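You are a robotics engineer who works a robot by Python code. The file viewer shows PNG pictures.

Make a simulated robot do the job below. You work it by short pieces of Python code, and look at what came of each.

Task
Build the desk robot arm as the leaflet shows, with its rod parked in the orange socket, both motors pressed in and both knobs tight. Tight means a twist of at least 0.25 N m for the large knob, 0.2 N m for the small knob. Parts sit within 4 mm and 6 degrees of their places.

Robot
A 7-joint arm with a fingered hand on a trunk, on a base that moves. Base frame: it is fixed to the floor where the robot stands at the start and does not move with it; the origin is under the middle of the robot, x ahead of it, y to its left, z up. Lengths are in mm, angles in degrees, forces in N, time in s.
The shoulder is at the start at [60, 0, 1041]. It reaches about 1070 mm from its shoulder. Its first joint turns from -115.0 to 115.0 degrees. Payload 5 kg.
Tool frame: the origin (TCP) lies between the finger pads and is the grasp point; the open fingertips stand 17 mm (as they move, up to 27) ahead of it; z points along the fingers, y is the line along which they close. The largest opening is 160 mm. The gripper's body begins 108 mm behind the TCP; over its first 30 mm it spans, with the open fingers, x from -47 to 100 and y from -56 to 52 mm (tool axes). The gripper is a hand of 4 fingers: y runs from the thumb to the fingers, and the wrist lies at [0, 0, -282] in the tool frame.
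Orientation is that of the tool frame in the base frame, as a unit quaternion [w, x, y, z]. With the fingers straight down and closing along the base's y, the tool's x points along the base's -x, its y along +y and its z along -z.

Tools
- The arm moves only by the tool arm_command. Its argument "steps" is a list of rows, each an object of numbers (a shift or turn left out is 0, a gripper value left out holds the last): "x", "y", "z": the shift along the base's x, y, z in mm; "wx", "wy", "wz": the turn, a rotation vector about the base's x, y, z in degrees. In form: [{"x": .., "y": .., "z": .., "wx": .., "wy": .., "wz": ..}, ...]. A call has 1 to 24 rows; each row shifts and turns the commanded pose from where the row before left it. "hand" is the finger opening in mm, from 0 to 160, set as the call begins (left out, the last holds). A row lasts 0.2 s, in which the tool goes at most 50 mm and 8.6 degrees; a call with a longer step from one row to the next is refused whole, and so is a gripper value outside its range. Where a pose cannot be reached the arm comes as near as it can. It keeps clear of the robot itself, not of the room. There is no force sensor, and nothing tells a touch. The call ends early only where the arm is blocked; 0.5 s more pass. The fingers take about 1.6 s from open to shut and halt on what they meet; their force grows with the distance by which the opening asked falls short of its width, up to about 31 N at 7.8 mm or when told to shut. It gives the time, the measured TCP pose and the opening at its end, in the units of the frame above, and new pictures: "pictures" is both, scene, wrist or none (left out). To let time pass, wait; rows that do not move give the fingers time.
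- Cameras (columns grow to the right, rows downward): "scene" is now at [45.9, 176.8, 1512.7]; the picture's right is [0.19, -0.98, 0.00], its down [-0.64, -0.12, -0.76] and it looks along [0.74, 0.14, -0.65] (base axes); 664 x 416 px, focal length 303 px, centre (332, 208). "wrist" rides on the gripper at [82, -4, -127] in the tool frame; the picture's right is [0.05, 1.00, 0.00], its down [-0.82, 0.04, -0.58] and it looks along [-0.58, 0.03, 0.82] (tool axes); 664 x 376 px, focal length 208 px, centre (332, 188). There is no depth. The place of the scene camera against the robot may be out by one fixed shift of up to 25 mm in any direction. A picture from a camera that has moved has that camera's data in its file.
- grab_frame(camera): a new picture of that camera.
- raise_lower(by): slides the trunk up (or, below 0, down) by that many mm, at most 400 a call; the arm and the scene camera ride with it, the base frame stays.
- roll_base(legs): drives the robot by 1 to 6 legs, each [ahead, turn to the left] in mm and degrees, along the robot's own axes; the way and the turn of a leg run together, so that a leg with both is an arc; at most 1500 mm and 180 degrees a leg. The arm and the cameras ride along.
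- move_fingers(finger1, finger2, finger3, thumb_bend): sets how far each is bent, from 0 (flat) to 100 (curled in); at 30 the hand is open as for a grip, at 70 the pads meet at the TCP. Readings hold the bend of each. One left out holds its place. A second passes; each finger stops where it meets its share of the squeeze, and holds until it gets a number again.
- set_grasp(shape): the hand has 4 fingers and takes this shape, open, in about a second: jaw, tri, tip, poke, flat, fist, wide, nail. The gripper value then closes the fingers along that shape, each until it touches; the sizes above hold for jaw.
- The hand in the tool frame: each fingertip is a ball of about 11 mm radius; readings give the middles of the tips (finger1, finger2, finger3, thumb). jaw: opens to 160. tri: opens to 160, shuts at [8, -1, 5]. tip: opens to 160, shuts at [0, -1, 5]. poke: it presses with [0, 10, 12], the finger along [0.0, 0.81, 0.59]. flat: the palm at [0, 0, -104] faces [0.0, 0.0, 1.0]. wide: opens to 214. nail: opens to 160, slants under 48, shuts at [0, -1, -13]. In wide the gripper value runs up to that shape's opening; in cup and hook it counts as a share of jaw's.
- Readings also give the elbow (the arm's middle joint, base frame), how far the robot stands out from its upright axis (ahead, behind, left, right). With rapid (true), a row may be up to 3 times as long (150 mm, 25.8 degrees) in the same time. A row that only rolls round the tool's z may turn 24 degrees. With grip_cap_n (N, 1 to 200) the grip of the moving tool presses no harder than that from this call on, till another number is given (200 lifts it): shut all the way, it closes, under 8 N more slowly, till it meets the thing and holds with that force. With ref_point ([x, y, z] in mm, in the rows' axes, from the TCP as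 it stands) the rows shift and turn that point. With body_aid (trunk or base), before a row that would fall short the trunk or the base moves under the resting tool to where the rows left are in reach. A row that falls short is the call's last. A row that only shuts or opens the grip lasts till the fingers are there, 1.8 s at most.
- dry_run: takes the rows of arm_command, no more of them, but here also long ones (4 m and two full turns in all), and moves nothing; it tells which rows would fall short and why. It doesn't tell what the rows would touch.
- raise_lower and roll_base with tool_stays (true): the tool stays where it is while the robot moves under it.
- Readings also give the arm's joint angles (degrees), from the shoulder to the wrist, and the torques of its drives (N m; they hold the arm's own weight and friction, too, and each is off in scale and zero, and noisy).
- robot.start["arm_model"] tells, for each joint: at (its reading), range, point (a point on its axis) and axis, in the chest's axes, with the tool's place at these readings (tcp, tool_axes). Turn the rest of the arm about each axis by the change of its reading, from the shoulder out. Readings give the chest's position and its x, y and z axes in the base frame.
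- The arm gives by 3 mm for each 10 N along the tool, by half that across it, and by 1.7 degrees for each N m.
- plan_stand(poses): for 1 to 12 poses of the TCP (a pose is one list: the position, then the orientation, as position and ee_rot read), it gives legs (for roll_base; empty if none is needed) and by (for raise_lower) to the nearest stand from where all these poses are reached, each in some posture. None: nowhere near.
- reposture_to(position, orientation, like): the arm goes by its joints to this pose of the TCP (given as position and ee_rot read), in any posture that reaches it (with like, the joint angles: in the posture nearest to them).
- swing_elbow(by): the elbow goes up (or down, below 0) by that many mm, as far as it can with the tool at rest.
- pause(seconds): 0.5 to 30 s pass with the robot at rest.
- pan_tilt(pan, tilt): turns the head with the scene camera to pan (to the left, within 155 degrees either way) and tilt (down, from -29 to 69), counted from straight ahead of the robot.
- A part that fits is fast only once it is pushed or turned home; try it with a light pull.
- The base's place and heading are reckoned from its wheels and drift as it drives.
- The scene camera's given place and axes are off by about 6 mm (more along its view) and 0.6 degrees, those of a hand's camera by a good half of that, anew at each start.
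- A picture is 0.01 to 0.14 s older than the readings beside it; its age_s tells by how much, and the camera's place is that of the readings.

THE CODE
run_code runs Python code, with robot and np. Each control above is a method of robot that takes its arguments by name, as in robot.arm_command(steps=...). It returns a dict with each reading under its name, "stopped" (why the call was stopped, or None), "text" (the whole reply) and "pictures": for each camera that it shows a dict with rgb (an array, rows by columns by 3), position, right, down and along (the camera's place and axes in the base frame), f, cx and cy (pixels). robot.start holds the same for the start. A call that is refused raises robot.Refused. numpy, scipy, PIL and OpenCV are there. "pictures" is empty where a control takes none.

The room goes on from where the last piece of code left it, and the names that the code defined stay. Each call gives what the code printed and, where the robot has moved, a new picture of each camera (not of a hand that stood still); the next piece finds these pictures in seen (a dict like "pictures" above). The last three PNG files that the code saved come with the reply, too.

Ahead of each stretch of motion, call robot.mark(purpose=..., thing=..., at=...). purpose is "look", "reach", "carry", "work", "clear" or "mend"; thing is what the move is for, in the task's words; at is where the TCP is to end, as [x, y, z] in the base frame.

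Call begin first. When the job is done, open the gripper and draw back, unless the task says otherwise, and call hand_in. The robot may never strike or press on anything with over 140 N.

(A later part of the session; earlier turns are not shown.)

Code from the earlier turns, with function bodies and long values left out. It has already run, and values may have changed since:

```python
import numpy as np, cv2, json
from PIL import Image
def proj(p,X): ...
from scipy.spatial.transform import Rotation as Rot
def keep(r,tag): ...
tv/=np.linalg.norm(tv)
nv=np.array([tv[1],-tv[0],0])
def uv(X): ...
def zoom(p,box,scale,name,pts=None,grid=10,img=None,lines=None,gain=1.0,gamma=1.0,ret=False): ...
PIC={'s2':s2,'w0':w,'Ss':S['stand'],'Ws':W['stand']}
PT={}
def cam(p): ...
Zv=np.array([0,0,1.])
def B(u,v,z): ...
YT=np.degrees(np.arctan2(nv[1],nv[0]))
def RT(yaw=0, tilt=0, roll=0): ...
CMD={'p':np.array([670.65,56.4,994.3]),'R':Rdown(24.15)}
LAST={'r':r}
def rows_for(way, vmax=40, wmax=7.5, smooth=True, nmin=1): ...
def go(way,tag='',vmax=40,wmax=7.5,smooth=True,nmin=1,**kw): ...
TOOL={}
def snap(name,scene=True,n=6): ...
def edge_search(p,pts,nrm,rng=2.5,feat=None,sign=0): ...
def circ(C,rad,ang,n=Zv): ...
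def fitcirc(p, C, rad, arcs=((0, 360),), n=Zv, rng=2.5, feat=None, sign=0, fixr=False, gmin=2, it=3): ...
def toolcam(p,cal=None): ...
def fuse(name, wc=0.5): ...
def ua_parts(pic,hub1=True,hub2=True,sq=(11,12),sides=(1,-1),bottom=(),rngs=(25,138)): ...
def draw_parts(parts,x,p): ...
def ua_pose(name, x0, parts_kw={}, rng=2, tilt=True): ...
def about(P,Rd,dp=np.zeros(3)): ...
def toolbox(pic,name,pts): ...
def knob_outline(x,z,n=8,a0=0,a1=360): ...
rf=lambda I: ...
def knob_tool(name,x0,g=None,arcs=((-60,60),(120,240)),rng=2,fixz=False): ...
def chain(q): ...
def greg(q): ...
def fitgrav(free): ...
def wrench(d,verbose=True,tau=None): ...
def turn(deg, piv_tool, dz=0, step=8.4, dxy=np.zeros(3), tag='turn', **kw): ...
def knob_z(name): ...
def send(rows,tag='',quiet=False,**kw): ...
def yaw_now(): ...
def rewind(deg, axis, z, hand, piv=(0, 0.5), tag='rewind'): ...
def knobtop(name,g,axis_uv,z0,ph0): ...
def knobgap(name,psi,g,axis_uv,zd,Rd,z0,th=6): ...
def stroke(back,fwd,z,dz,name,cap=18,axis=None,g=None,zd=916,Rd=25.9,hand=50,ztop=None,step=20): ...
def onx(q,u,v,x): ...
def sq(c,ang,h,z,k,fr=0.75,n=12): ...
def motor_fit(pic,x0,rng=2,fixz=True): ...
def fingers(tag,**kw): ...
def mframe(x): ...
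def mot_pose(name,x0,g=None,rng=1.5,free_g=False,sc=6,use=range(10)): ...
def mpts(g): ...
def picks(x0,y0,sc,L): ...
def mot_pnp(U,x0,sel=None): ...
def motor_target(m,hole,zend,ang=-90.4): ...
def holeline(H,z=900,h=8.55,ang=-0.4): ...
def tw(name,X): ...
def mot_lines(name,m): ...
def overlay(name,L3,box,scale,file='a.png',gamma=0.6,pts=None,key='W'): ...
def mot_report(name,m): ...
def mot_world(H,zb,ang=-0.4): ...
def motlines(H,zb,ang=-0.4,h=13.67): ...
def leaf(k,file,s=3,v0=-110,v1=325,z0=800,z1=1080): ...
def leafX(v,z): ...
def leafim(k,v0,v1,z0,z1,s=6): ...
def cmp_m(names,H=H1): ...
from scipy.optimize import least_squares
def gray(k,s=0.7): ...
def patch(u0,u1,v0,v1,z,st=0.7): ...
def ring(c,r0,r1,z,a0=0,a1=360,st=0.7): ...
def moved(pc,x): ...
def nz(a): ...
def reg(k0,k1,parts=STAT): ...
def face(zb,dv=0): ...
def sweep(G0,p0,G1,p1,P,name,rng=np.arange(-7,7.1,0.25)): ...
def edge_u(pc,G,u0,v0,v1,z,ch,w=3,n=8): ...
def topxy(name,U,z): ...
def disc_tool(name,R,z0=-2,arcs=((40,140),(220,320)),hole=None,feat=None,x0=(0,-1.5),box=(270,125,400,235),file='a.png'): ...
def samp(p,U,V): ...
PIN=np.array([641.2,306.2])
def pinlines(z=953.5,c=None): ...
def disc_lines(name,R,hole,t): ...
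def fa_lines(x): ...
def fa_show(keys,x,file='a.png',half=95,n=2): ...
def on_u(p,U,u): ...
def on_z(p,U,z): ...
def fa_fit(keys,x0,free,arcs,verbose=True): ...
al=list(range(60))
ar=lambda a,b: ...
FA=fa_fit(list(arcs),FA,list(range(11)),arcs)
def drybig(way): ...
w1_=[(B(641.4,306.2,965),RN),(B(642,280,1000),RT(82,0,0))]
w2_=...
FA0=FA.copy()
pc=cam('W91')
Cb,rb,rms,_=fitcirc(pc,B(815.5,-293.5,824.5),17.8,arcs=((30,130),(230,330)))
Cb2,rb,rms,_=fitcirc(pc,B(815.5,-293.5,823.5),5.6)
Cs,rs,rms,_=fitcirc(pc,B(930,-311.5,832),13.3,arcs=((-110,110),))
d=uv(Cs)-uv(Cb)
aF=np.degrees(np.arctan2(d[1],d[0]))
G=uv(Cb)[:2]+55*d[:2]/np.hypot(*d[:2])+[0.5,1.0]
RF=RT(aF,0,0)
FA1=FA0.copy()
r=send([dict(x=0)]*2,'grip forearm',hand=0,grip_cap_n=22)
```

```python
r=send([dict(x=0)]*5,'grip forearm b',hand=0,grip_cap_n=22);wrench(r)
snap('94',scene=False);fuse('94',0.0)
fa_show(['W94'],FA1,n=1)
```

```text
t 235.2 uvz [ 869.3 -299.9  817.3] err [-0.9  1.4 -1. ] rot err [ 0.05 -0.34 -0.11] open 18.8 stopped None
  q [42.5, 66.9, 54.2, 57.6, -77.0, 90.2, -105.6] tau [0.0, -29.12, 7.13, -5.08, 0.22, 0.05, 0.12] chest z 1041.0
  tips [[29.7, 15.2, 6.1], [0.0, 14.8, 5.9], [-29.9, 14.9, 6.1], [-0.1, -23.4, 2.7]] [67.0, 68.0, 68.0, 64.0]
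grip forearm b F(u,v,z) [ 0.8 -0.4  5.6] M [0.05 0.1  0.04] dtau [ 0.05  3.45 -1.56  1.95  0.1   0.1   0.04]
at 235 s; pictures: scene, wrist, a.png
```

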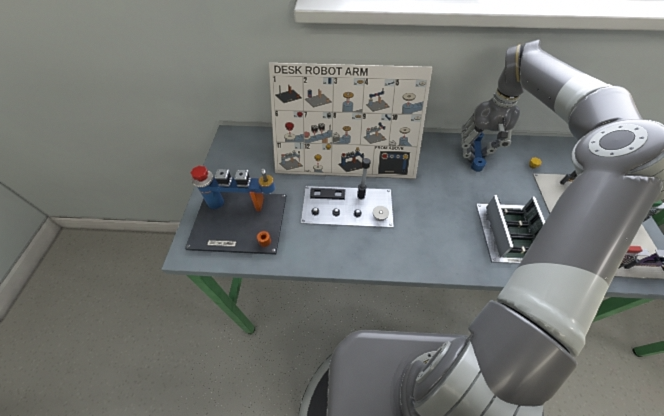

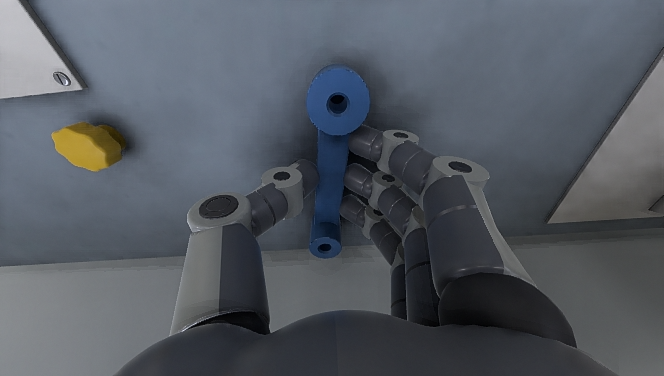

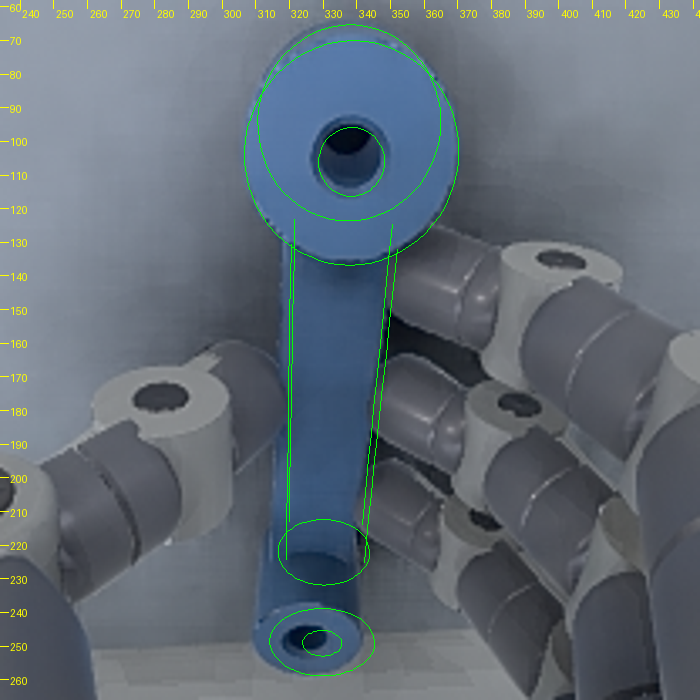

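```python
robot.mark(purpose='carry',thing='forearm',at=list(B(586,306,932)))
r=go([(B(869.5,-301.2,827),RF),(B(858,-299,838),RF),(B(835,-295,848),RF)],'lift forearm',vmax=9)
wrench(r);snap('95',scene=False);fuse('95',0.3)
# forearm model in the tool frame: origin at the big hub's bottom centre
def fa_model():
    A_=np.radians(np.arange(0,361,6.));c=lambda x,z,rr:np.c_[x+rr*np.cos(A_),rr*np.sin(A_),np.full(len(A_),z)]
    g=FG;t=np.linspace(20,g['L']-16,12)
    return [c(0,g['hb'],g['Rb']),c(g['L'],g['hs'],g['Rs']),c(0,g['hb']-1.2,5.35),c(g['L'],g['hs']-1,4.7),c(0,0,g['Rb']),c(0,0,5.35)]+[np.c_[t,np.full(12,s_*g['hw']),np.full(12,g['ht'])] for s_ in (1,-1)]
FG=dict(L=115.0,hb=24.,Rb=17.9,hs=32.,Rs=13.5,hw=10.3,ht=14.)
M0=np.diag([-1.,1,-1])
def fa_T(x): return np.array(x[:3]),Rot.from_rotvec(np.radians(x[3:6])).as_matrix()@M0
def fa_tool(name,x0,sel=None,file='a.png',prior=None,it=4):
    q=toolcam(PIC['W'+name]);x=np.array(x0,float);Ls=fa_model()
    sel=sel or [(0,ar(-130,130)),(1,ar(-110,110)),(2,al),(3,al),(4,ar(150,210)),(6,[0,1,2,3,4,5,6,7,8,9]),(7,[0,1,2,3,6,7,8,9])]
    for k in range(it):
        O,M=fa_T(x);obs=[]
        for li,s in sel:
            P=proj(q,O+Ls[li]@M.T);T_=np.gradient(P,axis=0);T_/=np.linalg.norm(T_,axis=1)[:,None];N=np.c_[T_[:,1],-T_[:,0]]
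            d,g=edge_search(q,P[s],N[s],3.0 if k==0 else 1.3);ok=g>2;obs.append((Ls[li][s][ok],(P[s]+N[s]*d[:,None])[ok],N[s][ok]))
        def f(y):
            O,M=fa_T(y);return np.concatenate([((proj(q,O+X@M.T)-E)*N).sum(1) for X,E,N in obs])
        rr=least_squares(f,x,loss='cauchy',f_scale=0.3);x=rr.x
    O,M=fa_T(x);print(name,'forearm in tool',np.round(x,2),'rms',round(np.median(np.abs(rr.fun))*1.48,2),'top bore',np.round(O+M@[0,0,24],1),'small top',np.round(O+M@[115,0,32],1))
    if file:
        a=zoom(q,(270,55,400,270),4.6,'',gamma=0.7,ret=True);b=zoom(q,(270,55,400,270),4.6,'',gamma=0.7,ret=True,lines=[proj(q,O+l@M.T) for l in Ls])
        im=Image.new('RGB',(a.width*2,a.height));im.paste(a,(0,0));im.paste(b,(a.width,0));im.save(file)
    return x
f92=fa_tool('92',[54.5,-2.2,19,0,0,0],file=None)
f93=fa_tool('93',[54.5,-1,17.5,0,0,0],file=None)
f94=fa_tool('94',[54.5,-1.8,17.5,0,0,1.5],file='b.png')
f95=fa_tool('95',f94)
```

```text
t 237.1 uvz [ 834.7 -294.9  845.4] err [-0.3  0.1 -2.6] rot err [0.11 0.02 0.  ] open 18.8 stopped None
  q [48.4, 61.6, 57.4, 68.0, -76.2, 89.0, -101.9] tau [-0.08, -30.77, 9.71, -7.29, 0.09, 0.03, 0.05] chest z 1041.1
  tips [[29.7, 15.2, 6.1], [0.0, 14.8, 5.9], [-29.9, 14.9, 6.1], [-0.1, -23.4, 2.7]] [67.0, 68.0, 68.0, 64.0]
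lift forearm F(u,v,z) [ 0.2  0.  -1.1] M [ 0.02 -0.04 -0.03] dtau [-0.03 -0.56  0.25 -0.25 -0.03  0.08 -0.03]
92 forearm in tool [ 5.331e+01 -1.340e+00  2.197e+01 -2.230e+00 -1.210e+00 -1.000e-02] rms 0.44 top bore [53.8 -2.3 -2. ] small top [-61.   -2.6 -12.4]
93 forearm in tool [ 5.425e+01 -1.800e-01  2.097e+01 -1.680e+00 -1.050e+00  3.000e-02] rms 0.31 top bore [54.7 -0.9 -3. ] small top [-60.1  -1.2 -13.1]
94 forearm in tool [55.03 -1.79 19.07  0.77 -0.34  1.71] rms 0.3 top bore [55.2 -1.5 -4.9] small top [-59.7  -4.8 -13.6]
95 forearm in tool [55.59 -2.19 17.77  1.62  0.3   1.63] rms 0.32 top bore [55.5 -1.5 -6.2] small top [-59.5  -4.6 -13.7]
at 237 s; pictures: scene, wrist, b.png, a.png
```

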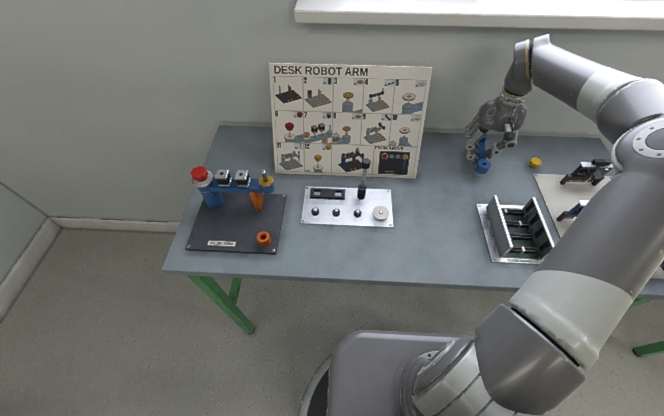

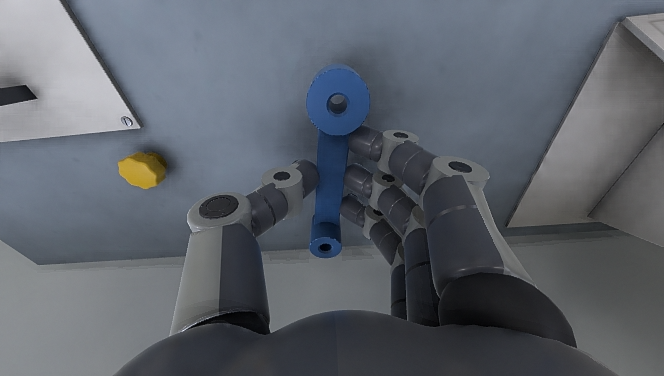

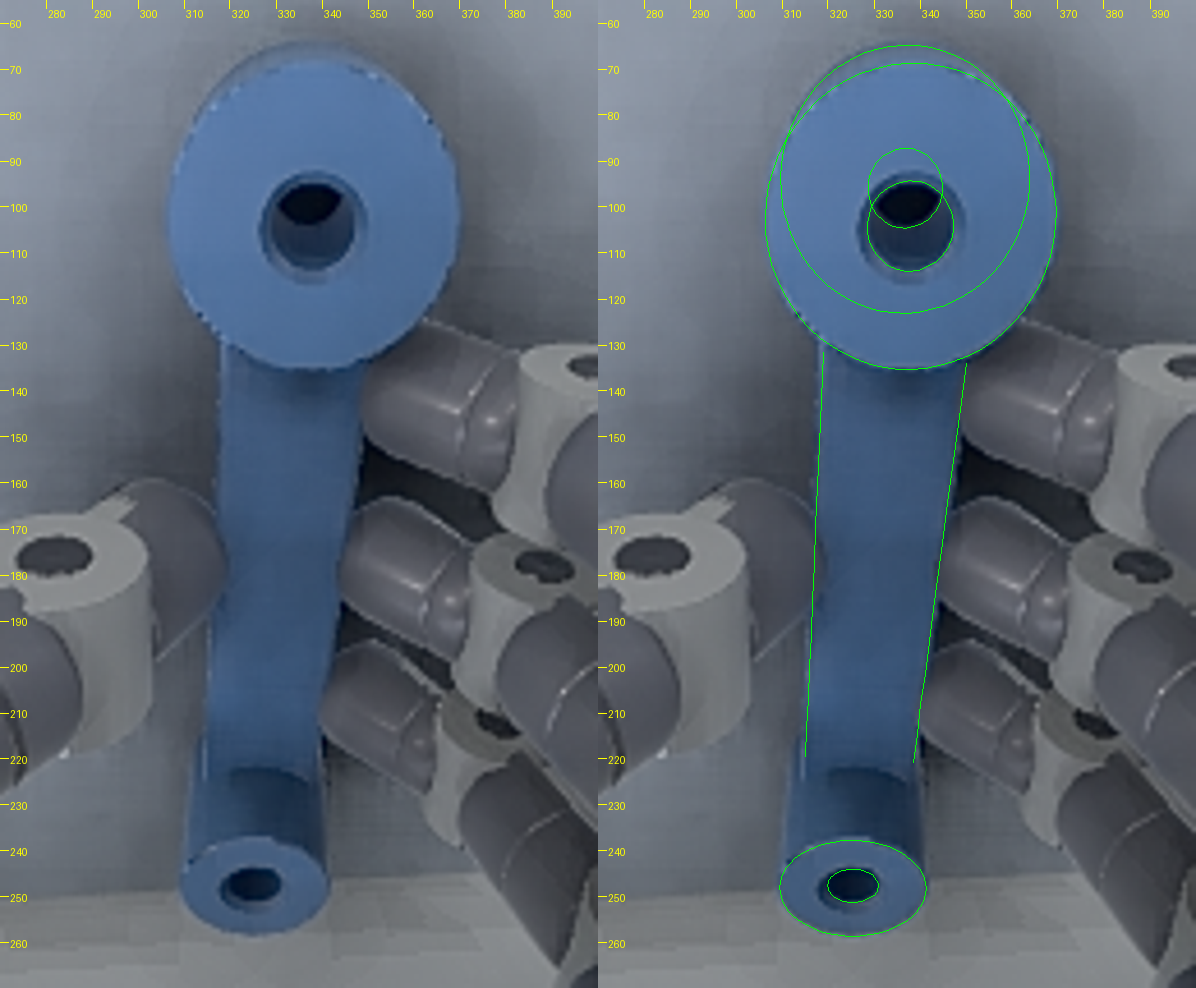

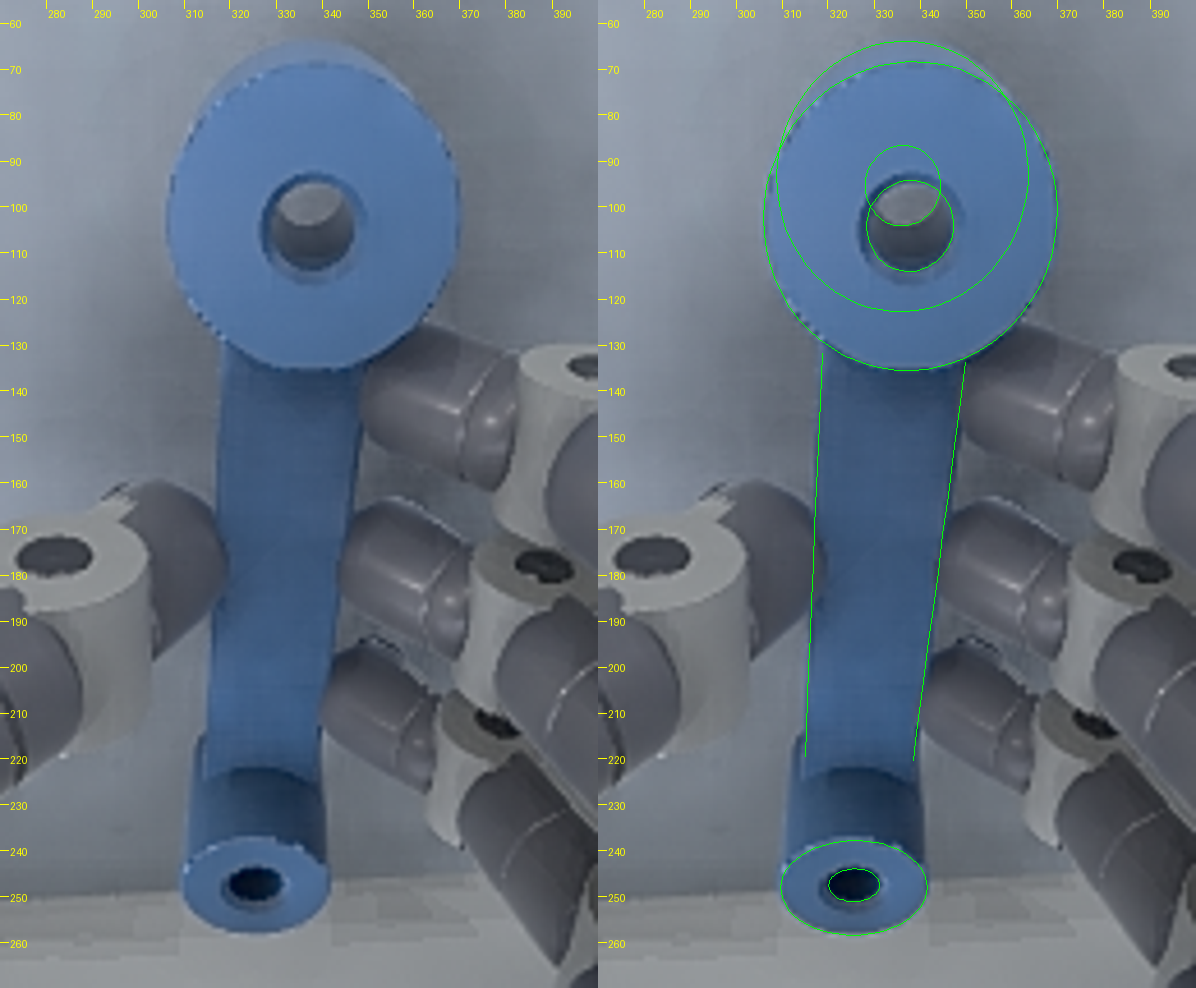

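```python
fT=np.array([55.4,-2.0,18.0,1.0,0.0,1.65]);SOCK=np.array([526.7,307.1])
def fa_target(x,c,z,ang):
    O,M=fa_T(x);Rw=Rot.from_euler('z',YT+ang,degrees=True)*Rot.from_matrix(M).inv();return B(c[0],c[1],z)-Rw.apply(O),Rw
angS=np.degrees(np.arctan2(*(SOCK-PIN)[::-1]))
Pt,Rt=fa_target(fT,PIN,962.5,angS);c=uv(Pt)+[0.5,-0.3,1.3];print(c,np.round(np.degrees((Rt*RT(-180,0,0).inv()).as_rotvec()),2))
way=[(B(770,-260,915),RT(-22,0,0)),(B(690,-110,1005),RT(-65,0,0)),(B(625,110,1022),RT(-125,0,0)),(B(c[0]+3,c[1]-22,1012),RT(-175,0,0)),(B(c[0],c[1],998),Rt),(B(*c),Rt)]
rows,_,_=rows_for(way,36,8.2);print(len(rows))
r=go(way,'forearm over pin',vmax=36,wmax=8.2)
wrench(r);snap('96');fuse('96',0.3)
f96=fa_tool('96',fT,file='b.png')
def fa_world(name,x):
    O,M=fa_T(x);b=uv(tw(name,O));t=uv(tw(name,O+M@[0,0,24]));s=uv(tw(name,O+M@[115,0,0]));st=uv(tw(name,O+M@[115,0,32]))
    print('big bottom',b,'big top',t,'small bottom',s,'small top',st)
    return [tw(name,O+l@M.T) for l in fa_model()]
FL=fa_world('96',fT);fa_world('96',f96)
overlay('96',pinlines()+[FL[5],circ(B(*SOCK,835.5),15,np.arange(0,361,10.))],(290,55,390,215),7)
```

```text
[586.4 303.1 981.8] [-0.91 -0.41  1.2 ]
24
t 242.4 uvz [586.1 304.1 981. ] err [-0.3  1.  -0.8] rot err [ 0.01  0.22 -0.11] open 18.6 stopped None
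  q [-2.9, 28.4, 53.8, 95.2, -48.5, 82.9, 127.1] tau [0.35, -20.07, 5.4, -10.06, 0.05, -0.17, 0.06] chest z 1040.4
  tips [[30.2, 16.7, 5.9], [0.0, 14.8, 5.9], [-29.7, 13.9, 6.2], [-0.1, -23.4, 2.7]] [67.0, 68.0, 68.0, 64.0]
forearm over pin F(u,v,z) [ 0.  -0.2 -0.8] M [-0.19 -0.01 -0.02] dtau [ 0.4  -0.51  0.46 -0.28  0.14 -0.18 -0.02]
96 forearm in tool [55.77 -1.24 18.09  1.11 -0.16  2.1 ] rms 0.44 top bore [55.8 -0.8 -5.9] small top [-59.1  -4.8 -14.3]
big bottom [641.5 307.2 963.2] big top [641.5 307.2 987.2] small bottom [526.5 308.2 963.6] small top [526.6 308.2 995.6]
big bottom [641.9 306.5 963.1] big top [642.  306.4 987.1] small bottom [526.9 308.4 963.8] small top [527.1 308.3 995.8]
at 242 s; pictures: scene, wrist, b.png, a.png
```

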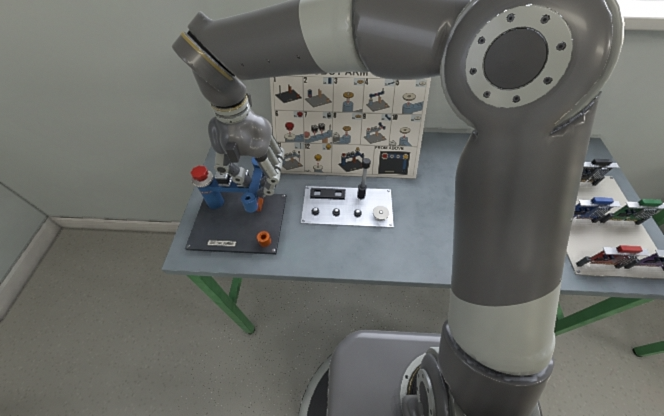

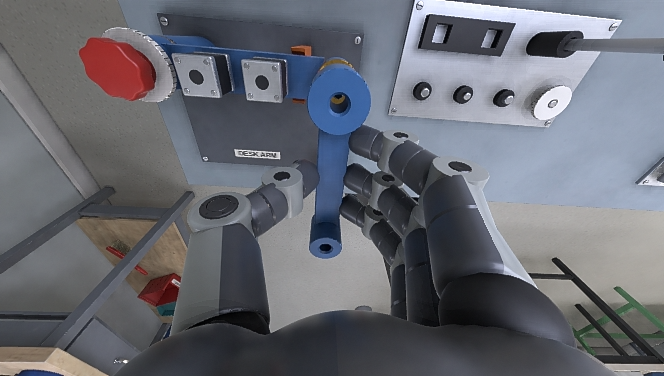

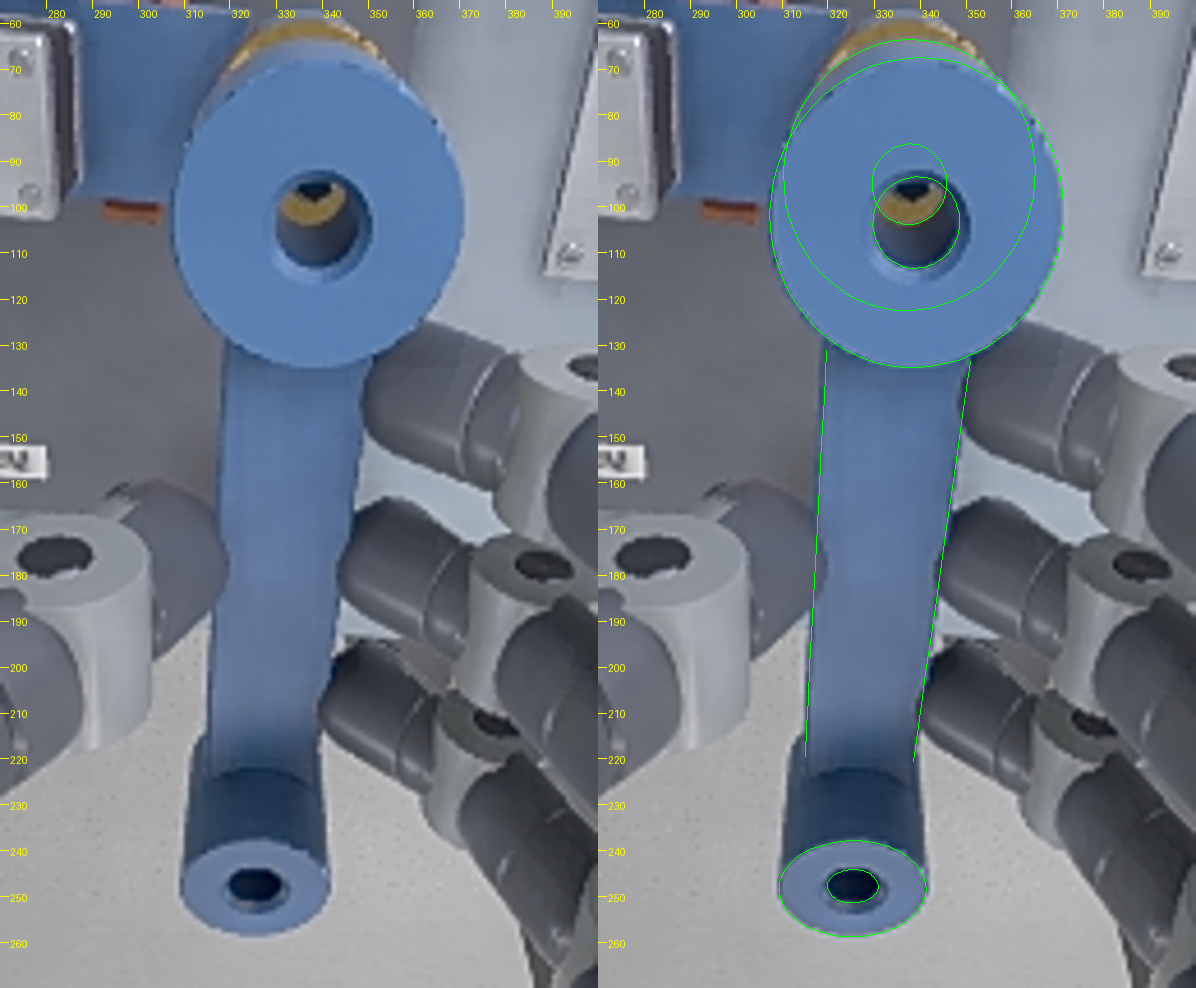

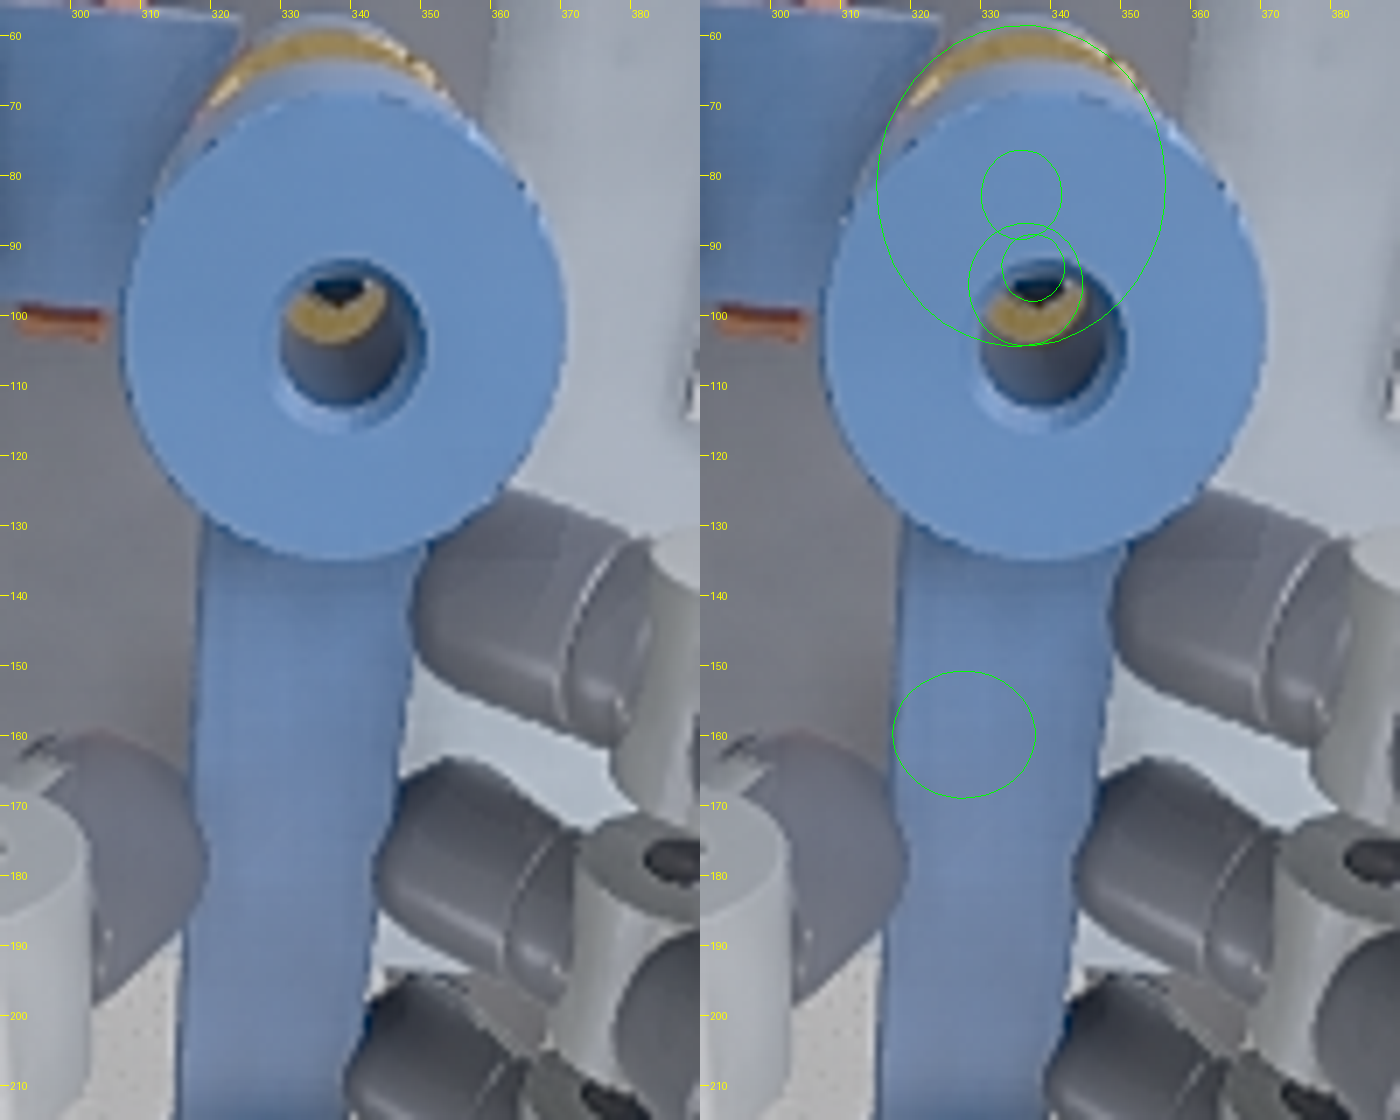

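```python
org=lambda I:I[...,0]-I[...,2]
obs=[];ims=[]
for n in ['78','79','83','84','88','89','90']:
    pc=cam('W'+n)
    ang=np.degrees(np.arctan2(*(SOCK-uv(np.array(pc['position']))[:2])[::-1]))
    C_,rad,rms,E=fitcirc(pc,B(*SOCK,835.5),15,arcs=((ang-85,ang+85),),feat=org)
    print(n,uv(C_),round(rad,2),round(rms,2))
    if n in ('83','90'):
        c_=proj(pc,C_[None])[0];box=(int(c_[0])-28,int(c_[1])-28,int(c_[0])+28,int(c_[1])+28);A_=np.arange(0,361,10.)
        ims.append(zoom(pc,box,12,'',gamma=0.7,ret=True,lines=[proj(pc,circ(C_,rr,A_)) for rr in (rad,8.5,5)]+[proj(pc,circ(C_-Zv*25.5,15,A_))]))
im=Image.new('RGB',(ims[0].width*2,ims[0].height))
for i,a in enumerate(ims): im.paste(a,(i*a.width,0))
im.save('a.png')
print(uv(PT['sock']) if len(np.shape(PT['sock']))==1 else PT['sock'])
```

```text
78 [525.3 307.3 835.5] 15.07 0.02
79 [525.6 307.5 835.5] 15.03 0.02
83 [525.1 308.1 835.5] 15.06 0.02
84 [525.5 308.4 835.5] 14.97 0.02
88 [525.4 308.1 835.5] 14.96 0.12
89 [525.3 307.9 835.5] 14.95 0.18
90 [524.5 308.2 835.5] 14.9 0.02
[526.7 307.1 835.9]
at 242 s; pictures: a.png
```

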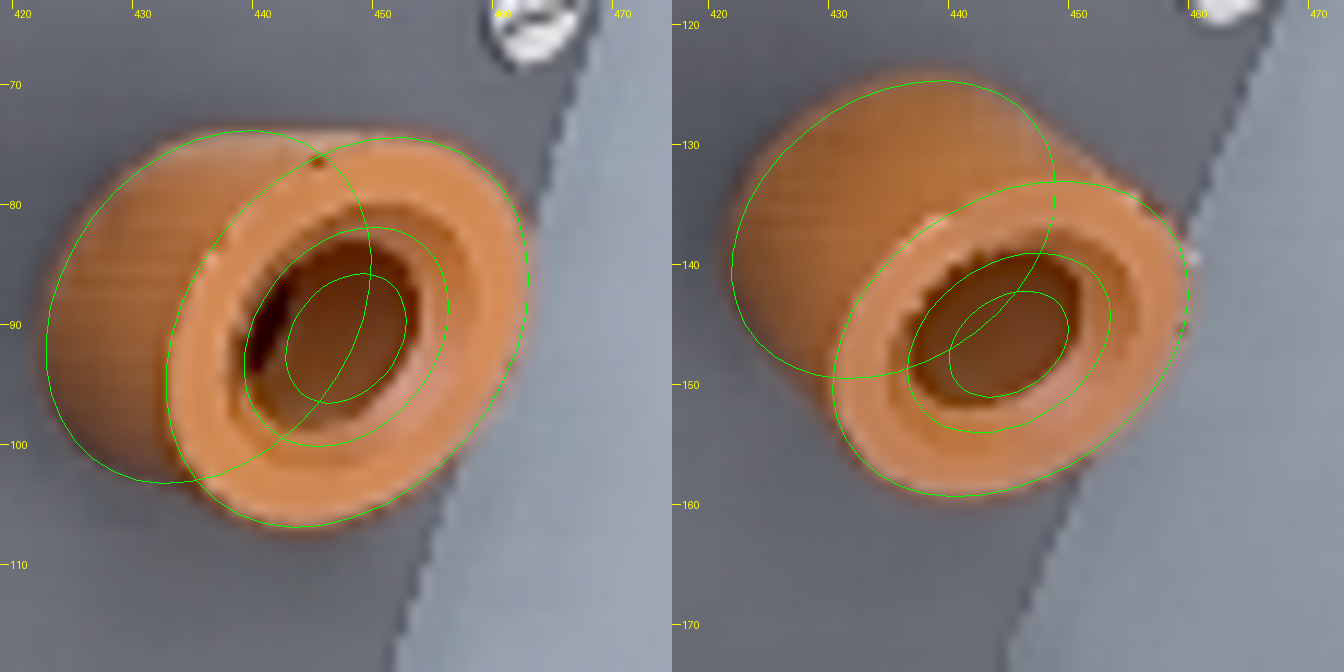

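```python
piv=B(641.9,306.5,963)
P1,R1=about(piv,Rot.from_euler('z',0.2,degrees=True),nv*-0.9+tv*-0.6)
r=go([(P1-Zv*6,R1),(P1-Zv*24,R1)],'forearm on pin',vmax=5.5)
wrench(r);snap('97',scene=False);fuse('97',0.3)
f97=fa_tool('97',f96,file=None)
FL=fa_world('97',f97)
overlay('97',pinlines()+[FL[5]],(290,55,390,160),8)
```

```text
t 244.6 uvz [585.  302.6 955.1] err [-0.5  0.3 -2.7] rot err [ 0.01  0.22 -0.2 ] open 16.0 stopped None
  q [-3.3, 29.5, 52.9, 97.6, -48.2, 78.9, 129.6] tau [-1.08, -20.16, 6.12, -9.29, 0.47, 0.49, 0.02] chest z 1040.4
  tips [[30.2, 13.5, 5.5], [0.3, 12.8, 5.4], [-29.8, 11.8, 4.0], [0.9, -20.8, 2.7]] [69.0, 69.0, 70.0, 65.0]
forearm on pin F(u,v,z) [ 2.4 -0.  -1.7] M [ 0.03 -0.06 -0.06] dtau [-1.03 -0.35  1.04  0.25  0.56  0.48 -0.06]
97 forearm in tool [55.89 -1.59 18.01  4.19 -0.21  2.62] rms 0.42 top bore [55.9  0.2 -5.9] small top [-58.9  -4.5 -14.5]
big bottom [640.6 305.3 937.7] big top [640.7 303.9 961.7] small bottom [525.6 308.1 938.7] small top [525.8 306.3 970.6]
at 245 s; pictures: scene, wrist, a.png
```

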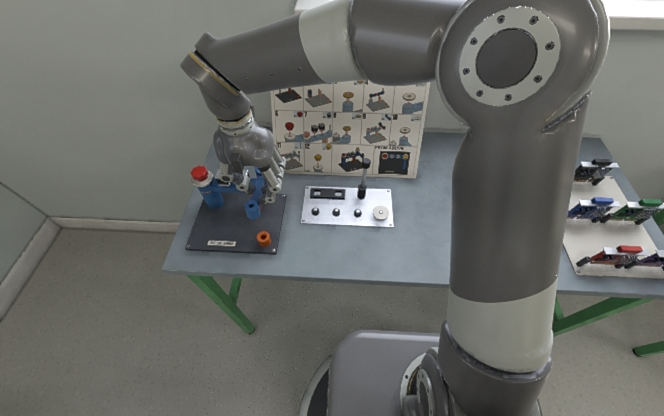

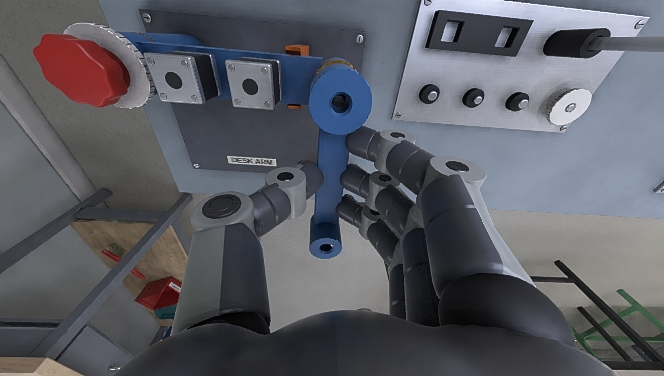

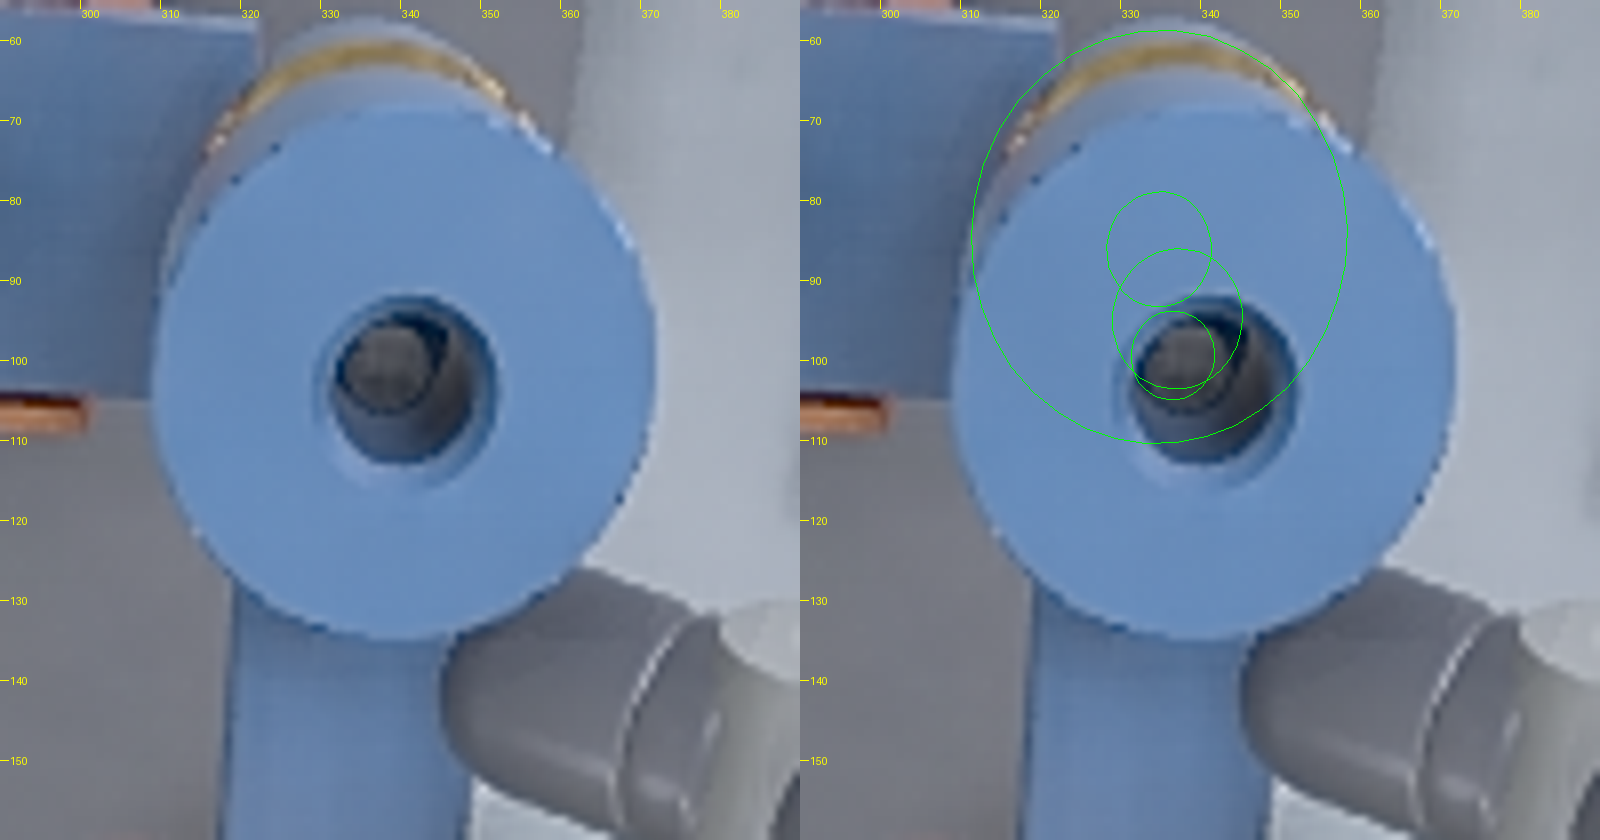

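```python
P1,R1=about(B(640.6,305.0,945),Rot.from_rotvec(nv*np.radians(-2.2)),nv*0.3+tv*0.2)
r=go([(P1-Zv*7,R1),(P1-Zv*22.5,R1)],'forearm down',vmax=5.5,wmax=1.2)
wrench(r);snap('98');fuse('98',0.2)
f98=fa_tool('98',f97,file='b.png')
FL=fa_world('98',f98)
overlay('98',pinlines()+[FL[5]],(290,55,390,160),8)
```

```text
t 246.0 uvz [584.9 302.3 935.2] err [-0.9 -0.7 -0.2] rot err [ 0.25  0.13 -0.2 ] open 15.3 stopped None
  q [-6.1, 31.3, 50.7, 97.7, -50.4, 78.6, 131.5] tau [0.04, -21.41, 5.78, -8.96, 0.05, 0.1, 0.04] chest z 1040.4
  tips [[30.2, 13.5, 5.5], [0.4, 13.5, 5.9], [-29.8, 11.8, 4.0], [0.9, -20.8, 2.7]] [69.0, 69.0, 70.0, 65.0]
forearm down F(u,v,z) [ 1.2  0.4 -1. ] M [-0.15  0.12 -0.05] dtau [ 0.09 -0.73  0.61  0.31  0.16  0.04 -0.04]
98 forearm in tool [55.55 -1.58 18.35  2.83 -0.17  2.23] rms 0.45 top bore [55.6 -0.4 -5.6] small top [-59.3  -4.5 -14.1]
big bottom [640.5 305.  916.6] big top [640.5 305.1 940.6] small bottom [525.5 307.  917. ] small top [525.6 307.1 949. ]
at 246 s; pictures: scene, wrist, b.png, a.png
```

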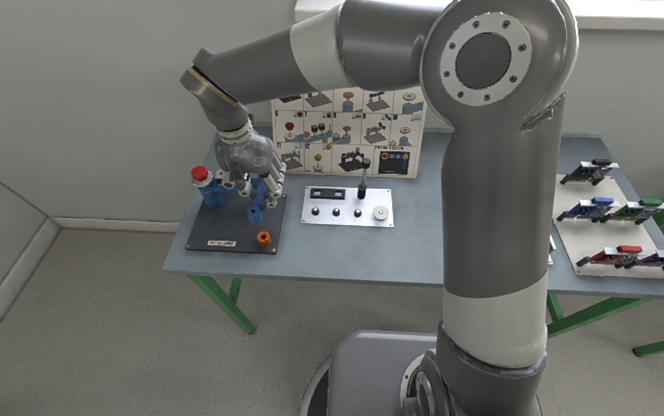

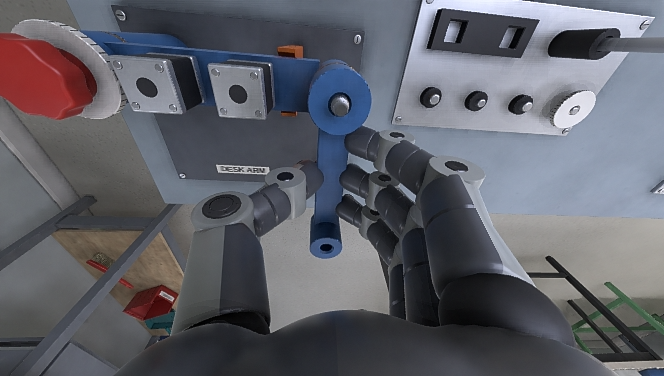

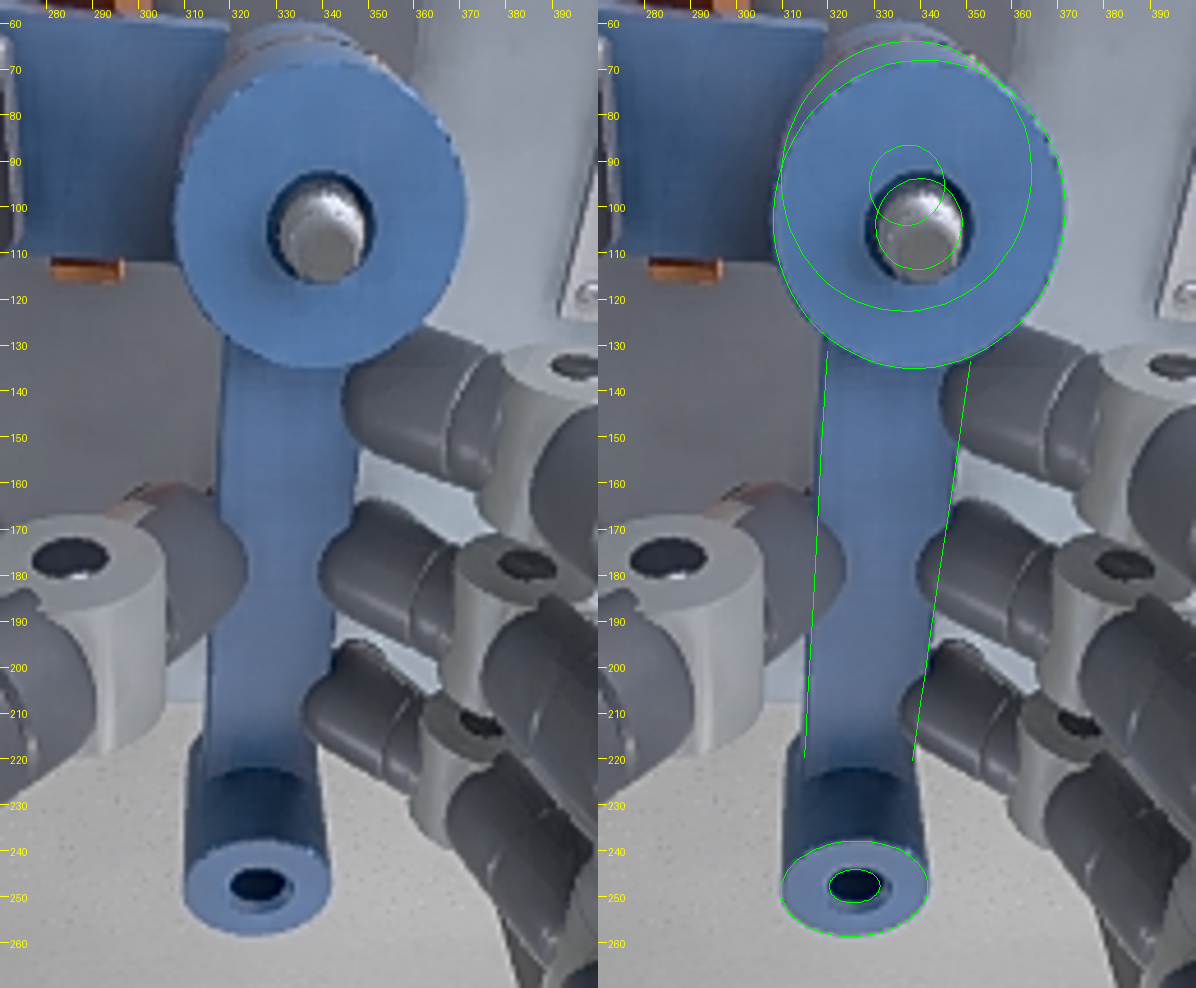

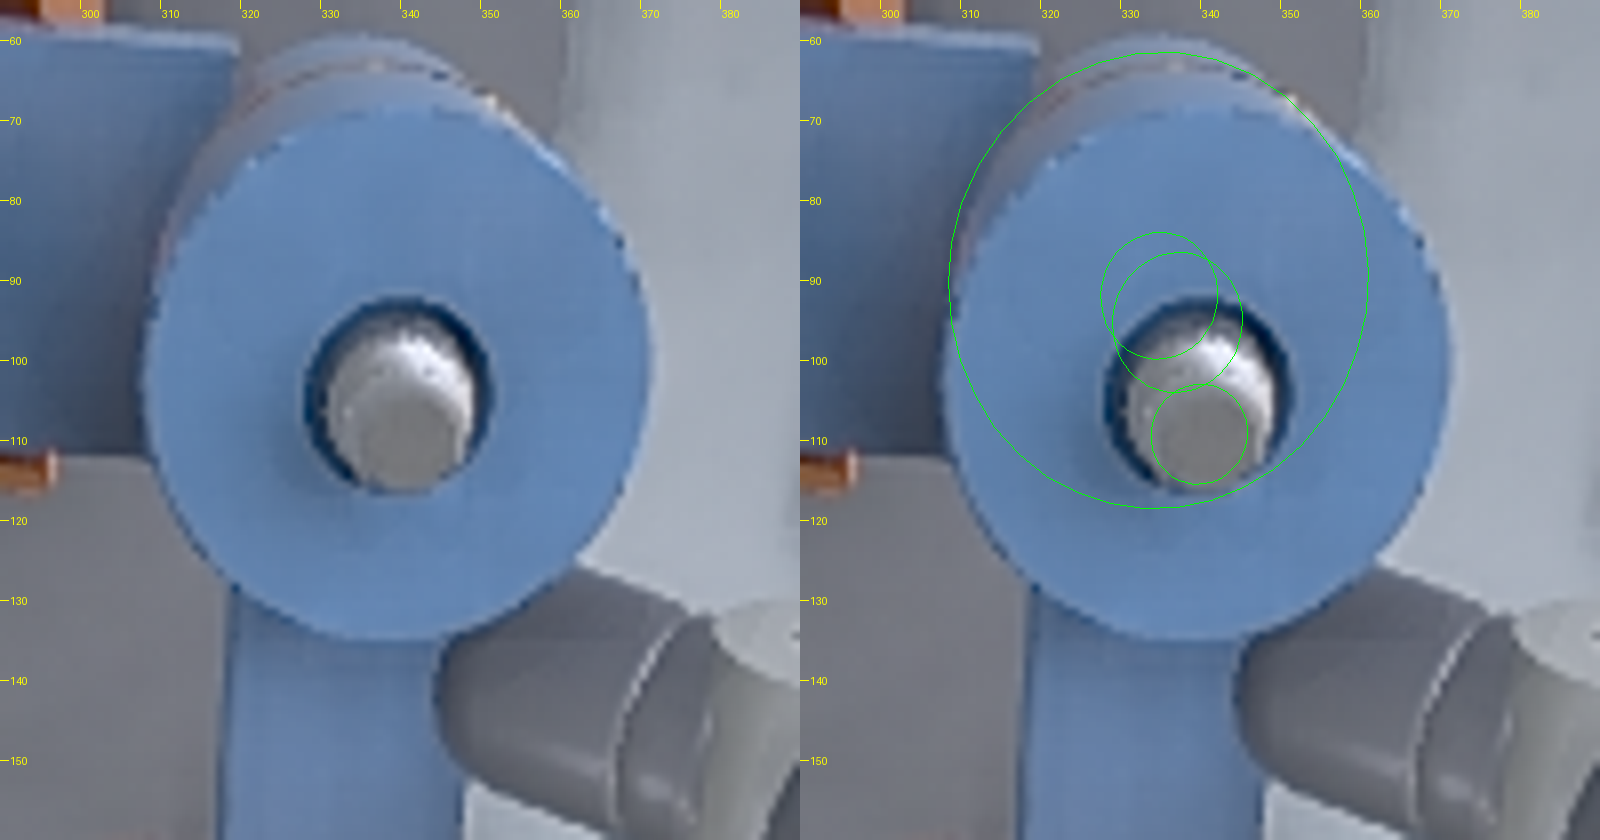

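```python
r=go([(CMD['p']-Zv*4.5,None)],'seat forearm',vmax=3);wrench(r)
snap('99',scene=False);fuse('99',0.0);f99=fa_tool('99',f98,file=None);fa_world('99',f99)
robot.mark(purpose='clear',thing='forearm',at=list(B(590,295,1000)))
r=send([dict(x=0)]*3,'release forearm',hand=50,grip_cap_n=200);wrench(r)
snap('100');fuse('100',0.3)
f100=fa_tool('100',f99,file='a.png');FL=fa_world('100',f100)
```

```text
t 246.6 uvz [585. 304. 933.] err [-0.8  1.   2.1] rot err [ 0.32 -0.2  -0.07] open 15.3 stopped None
  q [-5.6, 32.0, 51.6, 97.9, -51.3, 78.4, 132.5] tau [-0.84, -17.56, 4.76, -6.91, 0.26, -0.14, 0.09] chest z 1040.8
  tips [[30.2, 13.5, 5.5], [0.0, 12.2, 6.3], [-29.8, 11.8, 4.0], [0.9, -20.8, 2.7]] [69.0, 69.0, 70.0, 65.0]
seat forearm F(u,v,z) [ 0.6 -1.4  7.5] M [-0.03 -0.02  0.01] dtau [-0.79  3.14 -0.61  2.28  0.37 -0.2   0.01]
99 forearm in tool [55.74 -1.34 17.32  2.09  0.6   2.27] rms 0.44 top bore [55.5 -0.5 -6.7] small top [-59.5  -4.8 -13.5]
big bottom [640.7 306.3 915.6] big top [640.3 306.6 939.5] small bottom [525.7 308.3 913.7] small top [525.2 308.8 945.7]
t 248.2 uvz [585.6 302.7 929.7] err [-0.2 -0.3 -1.2] rot err [ 0.19 -0.12 -0.08] open 49.5 stopped None
  q [-5.7, 32.2, 51.5, 98.0, -51.3, 78.2, 132.6] tau [0.06, -20.99, 5.62, -9.23, -0.09, 0.0, 0.07] chest z 1040.6
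  tips [[30.4, 34.8, 6.4], [0.1, 36.7, 6.0], [-29.7, 35.1, 6.5], [0.4, -37.3, 4.2]] [58.0, 58.0, 58.0, 58.0]
release forearm F(u,v,z) [ 0.1 -0.1 -0.4] M [-0.05  0.03 -0.01] dtau [ 0.11 -0.23  0.23 -0.08  0.02 -0.07 -0.01]
100 forearm in tool [57.15 -0.72 11.84  1.66  1.16  2.48] rms 0.53 top bore [ 56.6  -0.  -12.1] small top [-58.4  -4.8 -17.9]
big bottom [642.4 304.6 918.1] big top [641.8 305.2 942.1] small bottom [527.4 306.9 915.5] small top [526.7 307.7 947.5]
at 248 s; pictures: scene, wrist, a.png
```

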